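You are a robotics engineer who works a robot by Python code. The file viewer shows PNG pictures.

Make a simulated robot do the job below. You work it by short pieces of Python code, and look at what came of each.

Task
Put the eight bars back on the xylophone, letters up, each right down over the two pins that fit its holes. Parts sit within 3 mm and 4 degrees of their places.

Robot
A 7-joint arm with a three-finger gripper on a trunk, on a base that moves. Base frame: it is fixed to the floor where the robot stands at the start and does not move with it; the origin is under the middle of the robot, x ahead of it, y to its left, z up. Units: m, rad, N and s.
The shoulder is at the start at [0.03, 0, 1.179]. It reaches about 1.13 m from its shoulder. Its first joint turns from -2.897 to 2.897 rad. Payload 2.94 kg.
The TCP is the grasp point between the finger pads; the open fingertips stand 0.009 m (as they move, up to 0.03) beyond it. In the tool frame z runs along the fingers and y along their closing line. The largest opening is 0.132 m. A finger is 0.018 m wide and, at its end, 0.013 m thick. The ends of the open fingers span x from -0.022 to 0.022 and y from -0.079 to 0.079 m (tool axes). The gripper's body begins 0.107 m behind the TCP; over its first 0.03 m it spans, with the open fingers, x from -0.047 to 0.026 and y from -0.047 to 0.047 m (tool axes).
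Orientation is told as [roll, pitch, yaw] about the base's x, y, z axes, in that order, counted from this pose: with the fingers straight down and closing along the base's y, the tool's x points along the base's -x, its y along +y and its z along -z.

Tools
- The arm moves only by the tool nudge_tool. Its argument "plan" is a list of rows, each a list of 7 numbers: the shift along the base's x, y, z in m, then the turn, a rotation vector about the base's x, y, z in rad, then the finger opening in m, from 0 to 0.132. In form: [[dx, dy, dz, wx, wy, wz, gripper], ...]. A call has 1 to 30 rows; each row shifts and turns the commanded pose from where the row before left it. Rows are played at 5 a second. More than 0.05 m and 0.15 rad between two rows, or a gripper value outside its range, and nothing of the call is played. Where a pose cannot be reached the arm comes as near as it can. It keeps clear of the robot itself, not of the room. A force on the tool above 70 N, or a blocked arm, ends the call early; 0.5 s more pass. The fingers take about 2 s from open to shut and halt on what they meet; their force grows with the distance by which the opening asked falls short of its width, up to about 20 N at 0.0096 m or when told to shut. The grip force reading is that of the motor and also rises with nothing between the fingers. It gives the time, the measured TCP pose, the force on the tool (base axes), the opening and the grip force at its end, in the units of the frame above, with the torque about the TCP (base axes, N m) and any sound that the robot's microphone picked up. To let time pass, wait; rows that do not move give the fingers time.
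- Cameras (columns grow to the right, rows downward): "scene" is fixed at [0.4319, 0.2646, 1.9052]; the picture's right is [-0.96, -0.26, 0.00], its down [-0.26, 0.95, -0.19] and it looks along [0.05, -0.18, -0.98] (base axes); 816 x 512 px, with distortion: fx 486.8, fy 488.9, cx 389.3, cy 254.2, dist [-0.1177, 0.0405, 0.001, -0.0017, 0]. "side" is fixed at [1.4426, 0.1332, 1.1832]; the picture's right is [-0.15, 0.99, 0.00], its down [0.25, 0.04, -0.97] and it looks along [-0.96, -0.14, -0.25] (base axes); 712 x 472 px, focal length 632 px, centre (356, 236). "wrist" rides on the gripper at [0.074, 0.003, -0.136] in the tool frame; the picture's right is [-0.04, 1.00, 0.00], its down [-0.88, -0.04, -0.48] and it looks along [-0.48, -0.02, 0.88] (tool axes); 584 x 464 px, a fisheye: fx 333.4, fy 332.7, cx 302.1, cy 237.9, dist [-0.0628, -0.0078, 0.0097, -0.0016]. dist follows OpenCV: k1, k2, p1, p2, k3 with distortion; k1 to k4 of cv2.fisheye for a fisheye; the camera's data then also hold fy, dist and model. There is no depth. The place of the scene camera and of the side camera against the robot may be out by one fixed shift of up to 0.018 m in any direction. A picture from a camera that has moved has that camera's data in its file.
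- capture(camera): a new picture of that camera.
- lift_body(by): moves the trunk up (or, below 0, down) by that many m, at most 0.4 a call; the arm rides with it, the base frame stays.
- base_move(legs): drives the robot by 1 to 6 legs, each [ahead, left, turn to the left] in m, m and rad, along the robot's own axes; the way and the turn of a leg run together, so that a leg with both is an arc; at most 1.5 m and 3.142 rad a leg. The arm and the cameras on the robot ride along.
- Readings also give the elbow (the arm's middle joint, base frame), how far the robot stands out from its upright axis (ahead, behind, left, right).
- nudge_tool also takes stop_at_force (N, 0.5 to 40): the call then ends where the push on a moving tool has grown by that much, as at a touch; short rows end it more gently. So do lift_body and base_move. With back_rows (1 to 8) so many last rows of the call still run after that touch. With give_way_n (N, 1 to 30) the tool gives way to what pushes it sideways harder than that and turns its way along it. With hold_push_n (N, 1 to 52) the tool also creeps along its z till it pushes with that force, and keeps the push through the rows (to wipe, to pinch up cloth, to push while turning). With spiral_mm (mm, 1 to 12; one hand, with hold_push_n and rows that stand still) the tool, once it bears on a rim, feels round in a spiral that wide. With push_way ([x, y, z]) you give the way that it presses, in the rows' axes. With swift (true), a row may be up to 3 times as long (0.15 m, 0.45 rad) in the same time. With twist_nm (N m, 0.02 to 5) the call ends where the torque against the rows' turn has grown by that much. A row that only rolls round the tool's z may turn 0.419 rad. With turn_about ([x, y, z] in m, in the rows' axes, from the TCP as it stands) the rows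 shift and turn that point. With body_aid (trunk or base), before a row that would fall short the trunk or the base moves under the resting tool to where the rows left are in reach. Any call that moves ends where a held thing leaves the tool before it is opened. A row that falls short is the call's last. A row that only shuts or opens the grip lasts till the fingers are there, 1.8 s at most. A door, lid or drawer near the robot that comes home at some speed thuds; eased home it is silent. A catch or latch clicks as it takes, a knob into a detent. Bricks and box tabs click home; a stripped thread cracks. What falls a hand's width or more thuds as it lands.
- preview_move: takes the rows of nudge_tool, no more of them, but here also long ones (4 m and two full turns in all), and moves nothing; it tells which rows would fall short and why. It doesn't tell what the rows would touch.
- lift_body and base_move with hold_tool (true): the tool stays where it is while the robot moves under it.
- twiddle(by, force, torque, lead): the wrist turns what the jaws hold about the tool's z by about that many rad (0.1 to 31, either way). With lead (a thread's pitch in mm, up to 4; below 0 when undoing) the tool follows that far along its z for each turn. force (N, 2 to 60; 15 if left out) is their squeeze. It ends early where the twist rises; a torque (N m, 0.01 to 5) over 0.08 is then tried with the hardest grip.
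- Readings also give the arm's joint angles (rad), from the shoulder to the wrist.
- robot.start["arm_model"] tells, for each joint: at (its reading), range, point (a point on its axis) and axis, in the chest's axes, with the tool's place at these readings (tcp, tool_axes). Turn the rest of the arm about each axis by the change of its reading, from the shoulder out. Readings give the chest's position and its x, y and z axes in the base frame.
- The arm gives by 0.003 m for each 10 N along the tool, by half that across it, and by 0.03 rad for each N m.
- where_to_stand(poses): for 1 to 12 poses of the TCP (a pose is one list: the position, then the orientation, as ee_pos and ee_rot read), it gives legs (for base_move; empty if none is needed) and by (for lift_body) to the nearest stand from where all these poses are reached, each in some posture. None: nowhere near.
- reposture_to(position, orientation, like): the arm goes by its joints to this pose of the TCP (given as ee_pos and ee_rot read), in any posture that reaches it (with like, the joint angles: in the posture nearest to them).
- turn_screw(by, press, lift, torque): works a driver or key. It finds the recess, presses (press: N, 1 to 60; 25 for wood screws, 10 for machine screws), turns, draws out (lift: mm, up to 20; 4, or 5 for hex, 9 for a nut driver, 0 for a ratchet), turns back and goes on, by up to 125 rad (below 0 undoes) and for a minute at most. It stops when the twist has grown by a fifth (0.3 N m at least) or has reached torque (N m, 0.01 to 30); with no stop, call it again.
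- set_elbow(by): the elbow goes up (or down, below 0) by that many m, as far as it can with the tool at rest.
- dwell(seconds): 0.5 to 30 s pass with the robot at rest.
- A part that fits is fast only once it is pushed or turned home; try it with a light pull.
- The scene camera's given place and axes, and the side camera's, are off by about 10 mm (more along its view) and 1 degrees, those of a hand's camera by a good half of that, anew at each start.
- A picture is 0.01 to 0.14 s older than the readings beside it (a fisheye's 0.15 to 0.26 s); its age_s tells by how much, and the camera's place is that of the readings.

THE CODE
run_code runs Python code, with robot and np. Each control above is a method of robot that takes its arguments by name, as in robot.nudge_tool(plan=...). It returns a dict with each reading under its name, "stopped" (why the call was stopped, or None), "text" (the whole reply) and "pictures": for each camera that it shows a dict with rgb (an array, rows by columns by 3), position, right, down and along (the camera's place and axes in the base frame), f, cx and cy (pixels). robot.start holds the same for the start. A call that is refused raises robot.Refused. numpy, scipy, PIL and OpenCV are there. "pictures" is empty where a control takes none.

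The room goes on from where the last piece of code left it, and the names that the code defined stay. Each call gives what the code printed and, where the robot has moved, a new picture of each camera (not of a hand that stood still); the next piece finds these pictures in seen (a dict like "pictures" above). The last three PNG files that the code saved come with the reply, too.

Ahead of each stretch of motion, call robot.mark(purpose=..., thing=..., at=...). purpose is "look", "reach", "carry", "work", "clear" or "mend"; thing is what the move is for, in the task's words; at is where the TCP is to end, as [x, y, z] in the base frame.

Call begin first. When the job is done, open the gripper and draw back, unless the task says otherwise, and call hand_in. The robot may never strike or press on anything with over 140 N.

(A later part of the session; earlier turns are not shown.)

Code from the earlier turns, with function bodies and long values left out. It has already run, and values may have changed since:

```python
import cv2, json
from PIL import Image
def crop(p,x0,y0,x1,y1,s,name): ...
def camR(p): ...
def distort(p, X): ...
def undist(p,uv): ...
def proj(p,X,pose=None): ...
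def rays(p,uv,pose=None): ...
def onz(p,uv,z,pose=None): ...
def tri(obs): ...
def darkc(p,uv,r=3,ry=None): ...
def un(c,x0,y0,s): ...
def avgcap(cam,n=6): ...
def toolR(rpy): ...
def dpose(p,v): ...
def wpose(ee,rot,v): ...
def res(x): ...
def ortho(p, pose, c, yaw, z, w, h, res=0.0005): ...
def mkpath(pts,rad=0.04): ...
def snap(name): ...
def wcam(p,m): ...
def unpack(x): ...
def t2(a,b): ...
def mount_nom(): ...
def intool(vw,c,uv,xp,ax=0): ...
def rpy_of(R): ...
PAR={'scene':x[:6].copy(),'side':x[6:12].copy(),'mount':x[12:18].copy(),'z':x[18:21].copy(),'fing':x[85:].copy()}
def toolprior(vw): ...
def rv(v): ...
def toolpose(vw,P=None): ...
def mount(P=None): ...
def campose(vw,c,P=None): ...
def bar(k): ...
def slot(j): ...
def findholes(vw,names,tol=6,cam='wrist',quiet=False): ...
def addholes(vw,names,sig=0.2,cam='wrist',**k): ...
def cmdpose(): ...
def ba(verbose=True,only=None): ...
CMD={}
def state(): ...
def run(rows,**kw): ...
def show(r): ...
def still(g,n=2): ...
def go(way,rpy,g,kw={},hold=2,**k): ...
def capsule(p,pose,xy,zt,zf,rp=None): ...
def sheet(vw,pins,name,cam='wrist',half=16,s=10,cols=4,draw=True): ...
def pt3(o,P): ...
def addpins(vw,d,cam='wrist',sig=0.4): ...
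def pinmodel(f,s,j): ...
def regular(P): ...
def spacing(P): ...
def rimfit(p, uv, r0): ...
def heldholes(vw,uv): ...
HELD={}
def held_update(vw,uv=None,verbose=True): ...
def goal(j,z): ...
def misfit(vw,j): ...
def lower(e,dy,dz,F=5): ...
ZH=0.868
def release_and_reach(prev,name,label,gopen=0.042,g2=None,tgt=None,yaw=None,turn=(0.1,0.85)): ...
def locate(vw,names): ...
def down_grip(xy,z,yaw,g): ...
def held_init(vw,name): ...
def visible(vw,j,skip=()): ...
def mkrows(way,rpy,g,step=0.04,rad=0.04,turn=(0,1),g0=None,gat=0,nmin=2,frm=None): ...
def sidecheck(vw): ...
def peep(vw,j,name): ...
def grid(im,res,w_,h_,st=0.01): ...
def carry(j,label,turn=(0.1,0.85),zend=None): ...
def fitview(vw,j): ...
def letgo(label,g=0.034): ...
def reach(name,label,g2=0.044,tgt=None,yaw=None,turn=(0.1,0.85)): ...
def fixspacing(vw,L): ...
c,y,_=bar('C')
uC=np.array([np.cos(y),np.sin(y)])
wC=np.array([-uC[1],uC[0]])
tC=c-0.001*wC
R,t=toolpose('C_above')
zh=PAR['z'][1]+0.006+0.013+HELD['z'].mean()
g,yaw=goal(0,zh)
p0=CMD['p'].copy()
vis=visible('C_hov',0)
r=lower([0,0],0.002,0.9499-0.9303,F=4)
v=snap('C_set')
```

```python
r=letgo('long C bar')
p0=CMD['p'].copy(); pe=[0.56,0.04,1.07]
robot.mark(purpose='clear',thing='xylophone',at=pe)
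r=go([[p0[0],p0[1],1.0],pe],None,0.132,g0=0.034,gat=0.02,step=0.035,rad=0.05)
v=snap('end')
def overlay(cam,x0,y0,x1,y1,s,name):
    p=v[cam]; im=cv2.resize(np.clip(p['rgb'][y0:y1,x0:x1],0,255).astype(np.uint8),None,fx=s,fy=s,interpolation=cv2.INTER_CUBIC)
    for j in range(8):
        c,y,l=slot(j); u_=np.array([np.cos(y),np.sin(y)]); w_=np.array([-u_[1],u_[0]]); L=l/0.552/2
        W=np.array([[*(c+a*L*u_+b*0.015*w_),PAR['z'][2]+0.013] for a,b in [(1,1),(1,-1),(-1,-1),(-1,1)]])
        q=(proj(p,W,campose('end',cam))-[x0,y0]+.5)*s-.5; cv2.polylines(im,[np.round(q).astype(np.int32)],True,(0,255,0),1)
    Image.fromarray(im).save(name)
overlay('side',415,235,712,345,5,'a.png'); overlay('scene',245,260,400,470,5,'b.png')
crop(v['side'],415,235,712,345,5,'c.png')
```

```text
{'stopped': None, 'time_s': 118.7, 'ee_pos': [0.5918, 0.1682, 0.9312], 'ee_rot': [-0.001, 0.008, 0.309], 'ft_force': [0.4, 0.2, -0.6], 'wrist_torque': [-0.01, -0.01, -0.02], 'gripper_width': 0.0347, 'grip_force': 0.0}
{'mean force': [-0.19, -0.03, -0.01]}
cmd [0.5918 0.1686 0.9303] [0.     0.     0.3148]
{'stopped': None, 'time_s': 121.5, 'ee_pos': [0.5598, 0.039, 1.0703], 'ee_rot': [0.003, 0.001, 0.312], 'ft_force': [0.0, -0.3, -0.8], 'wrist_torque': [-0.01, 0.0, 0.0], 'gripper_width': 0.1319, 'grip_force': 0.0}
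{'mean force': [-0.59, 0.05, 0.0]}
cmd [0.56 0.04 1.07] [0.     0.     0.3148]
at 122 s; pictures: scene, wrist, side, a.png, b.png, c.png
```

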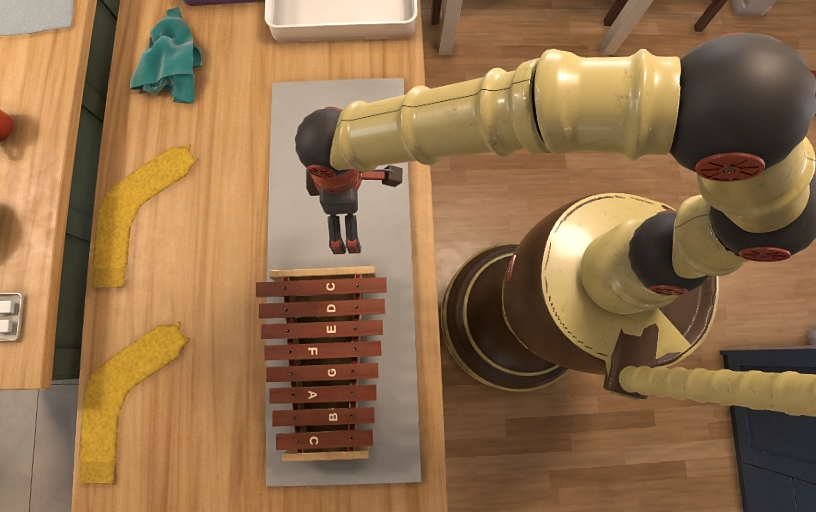

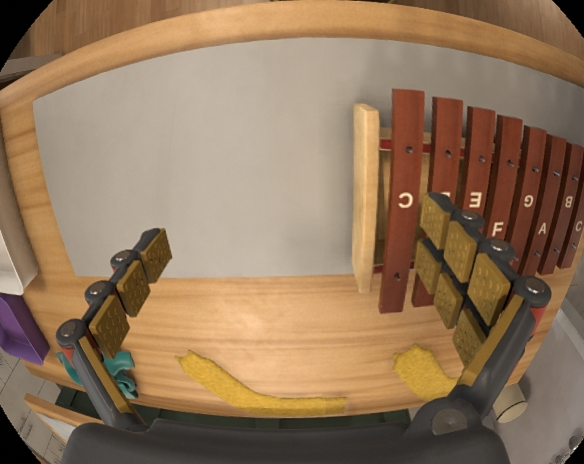

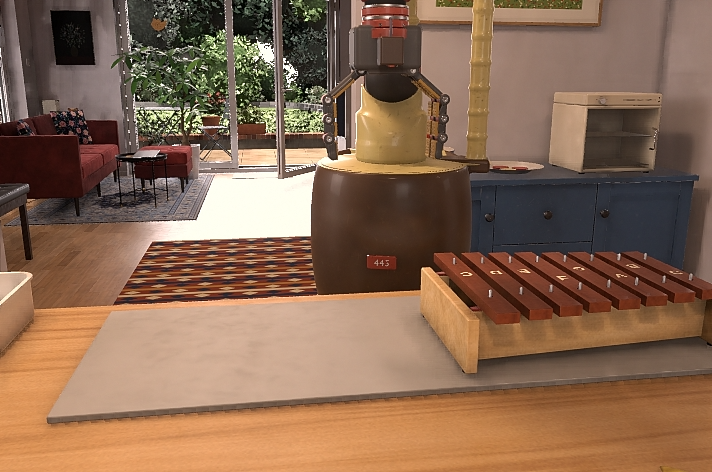

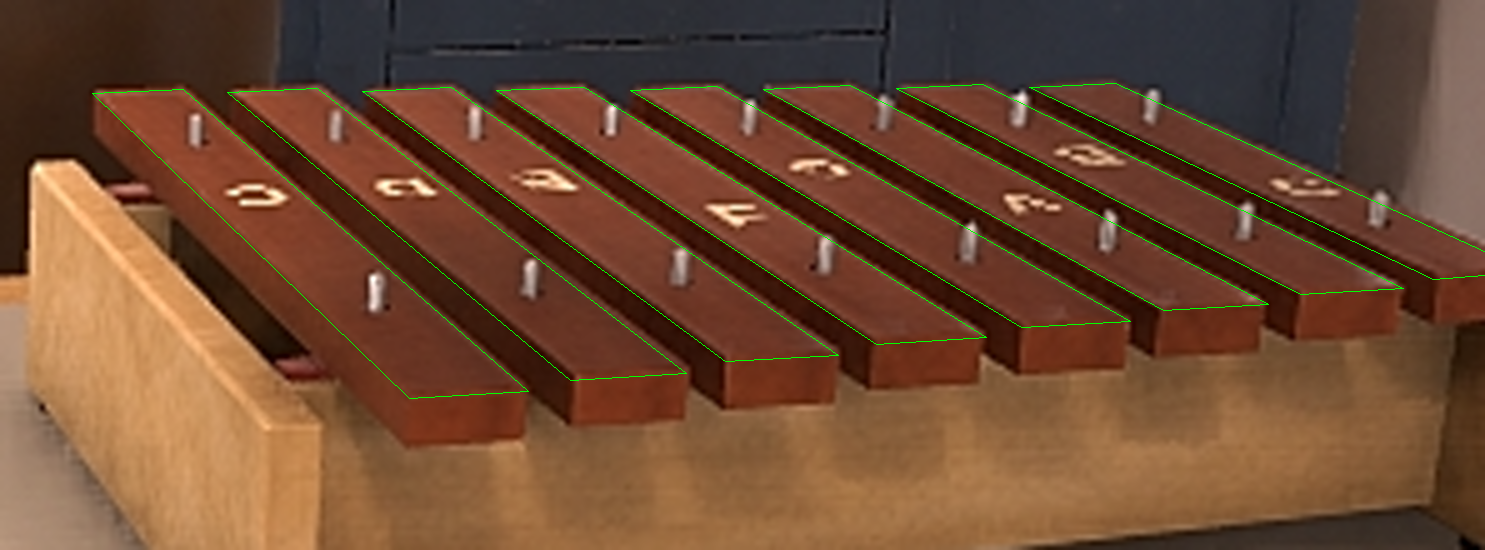

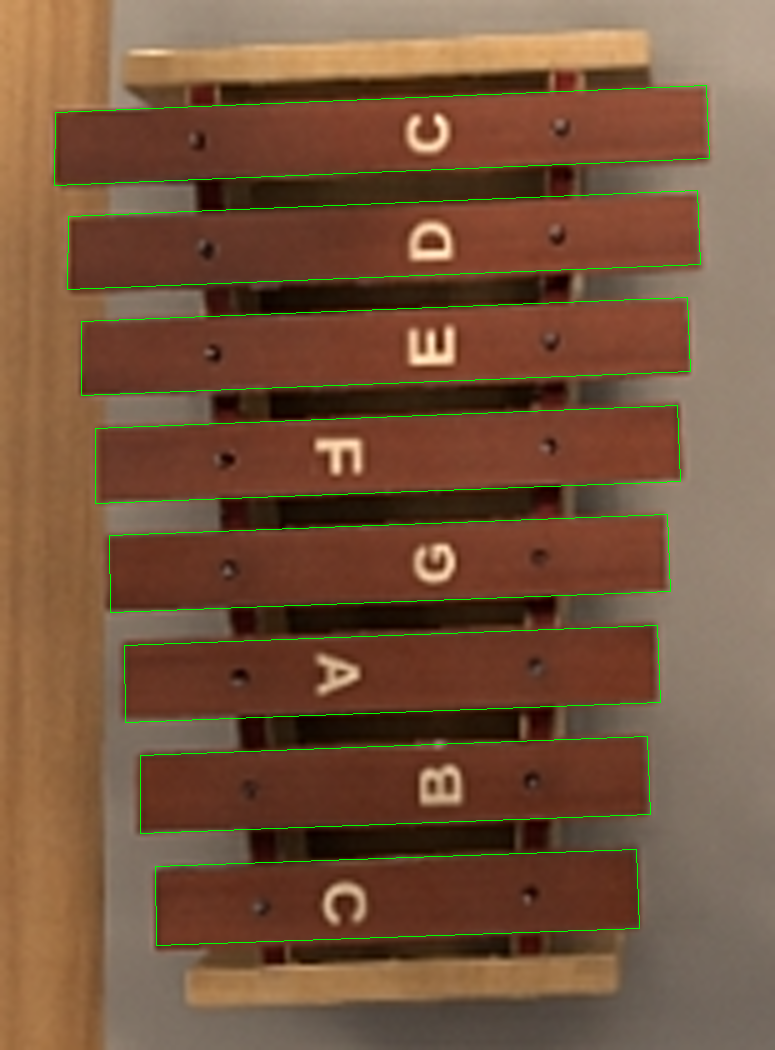

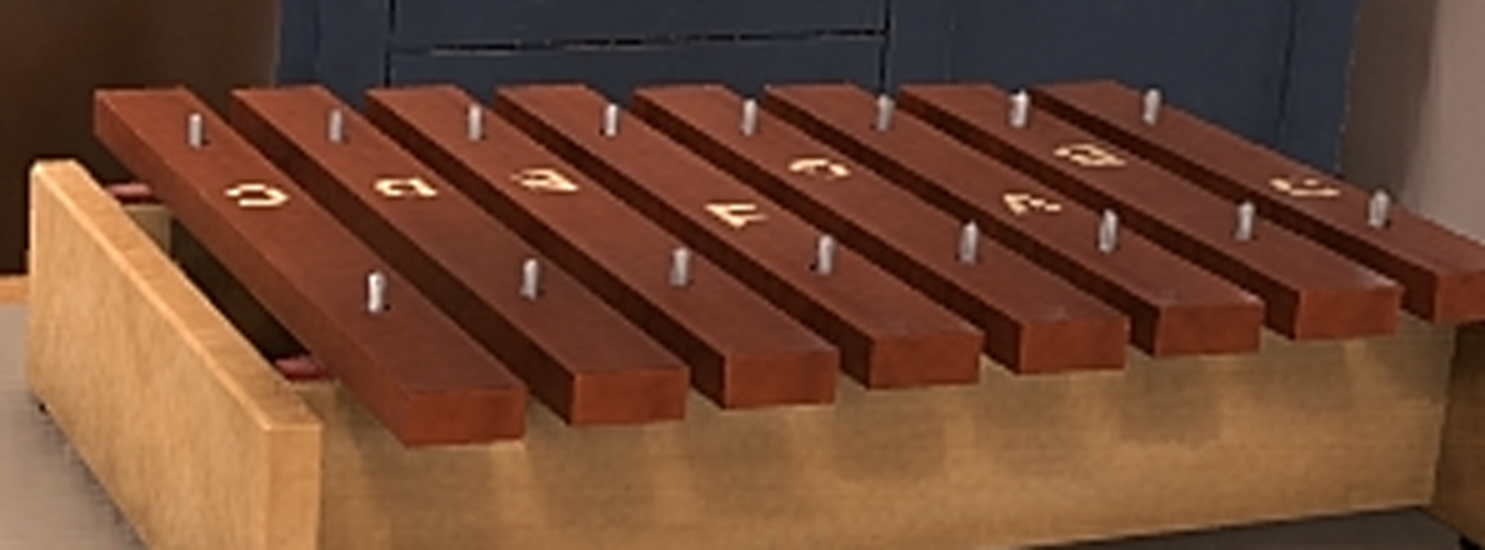

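Request:
hand_in()

```text
Handed in.
```

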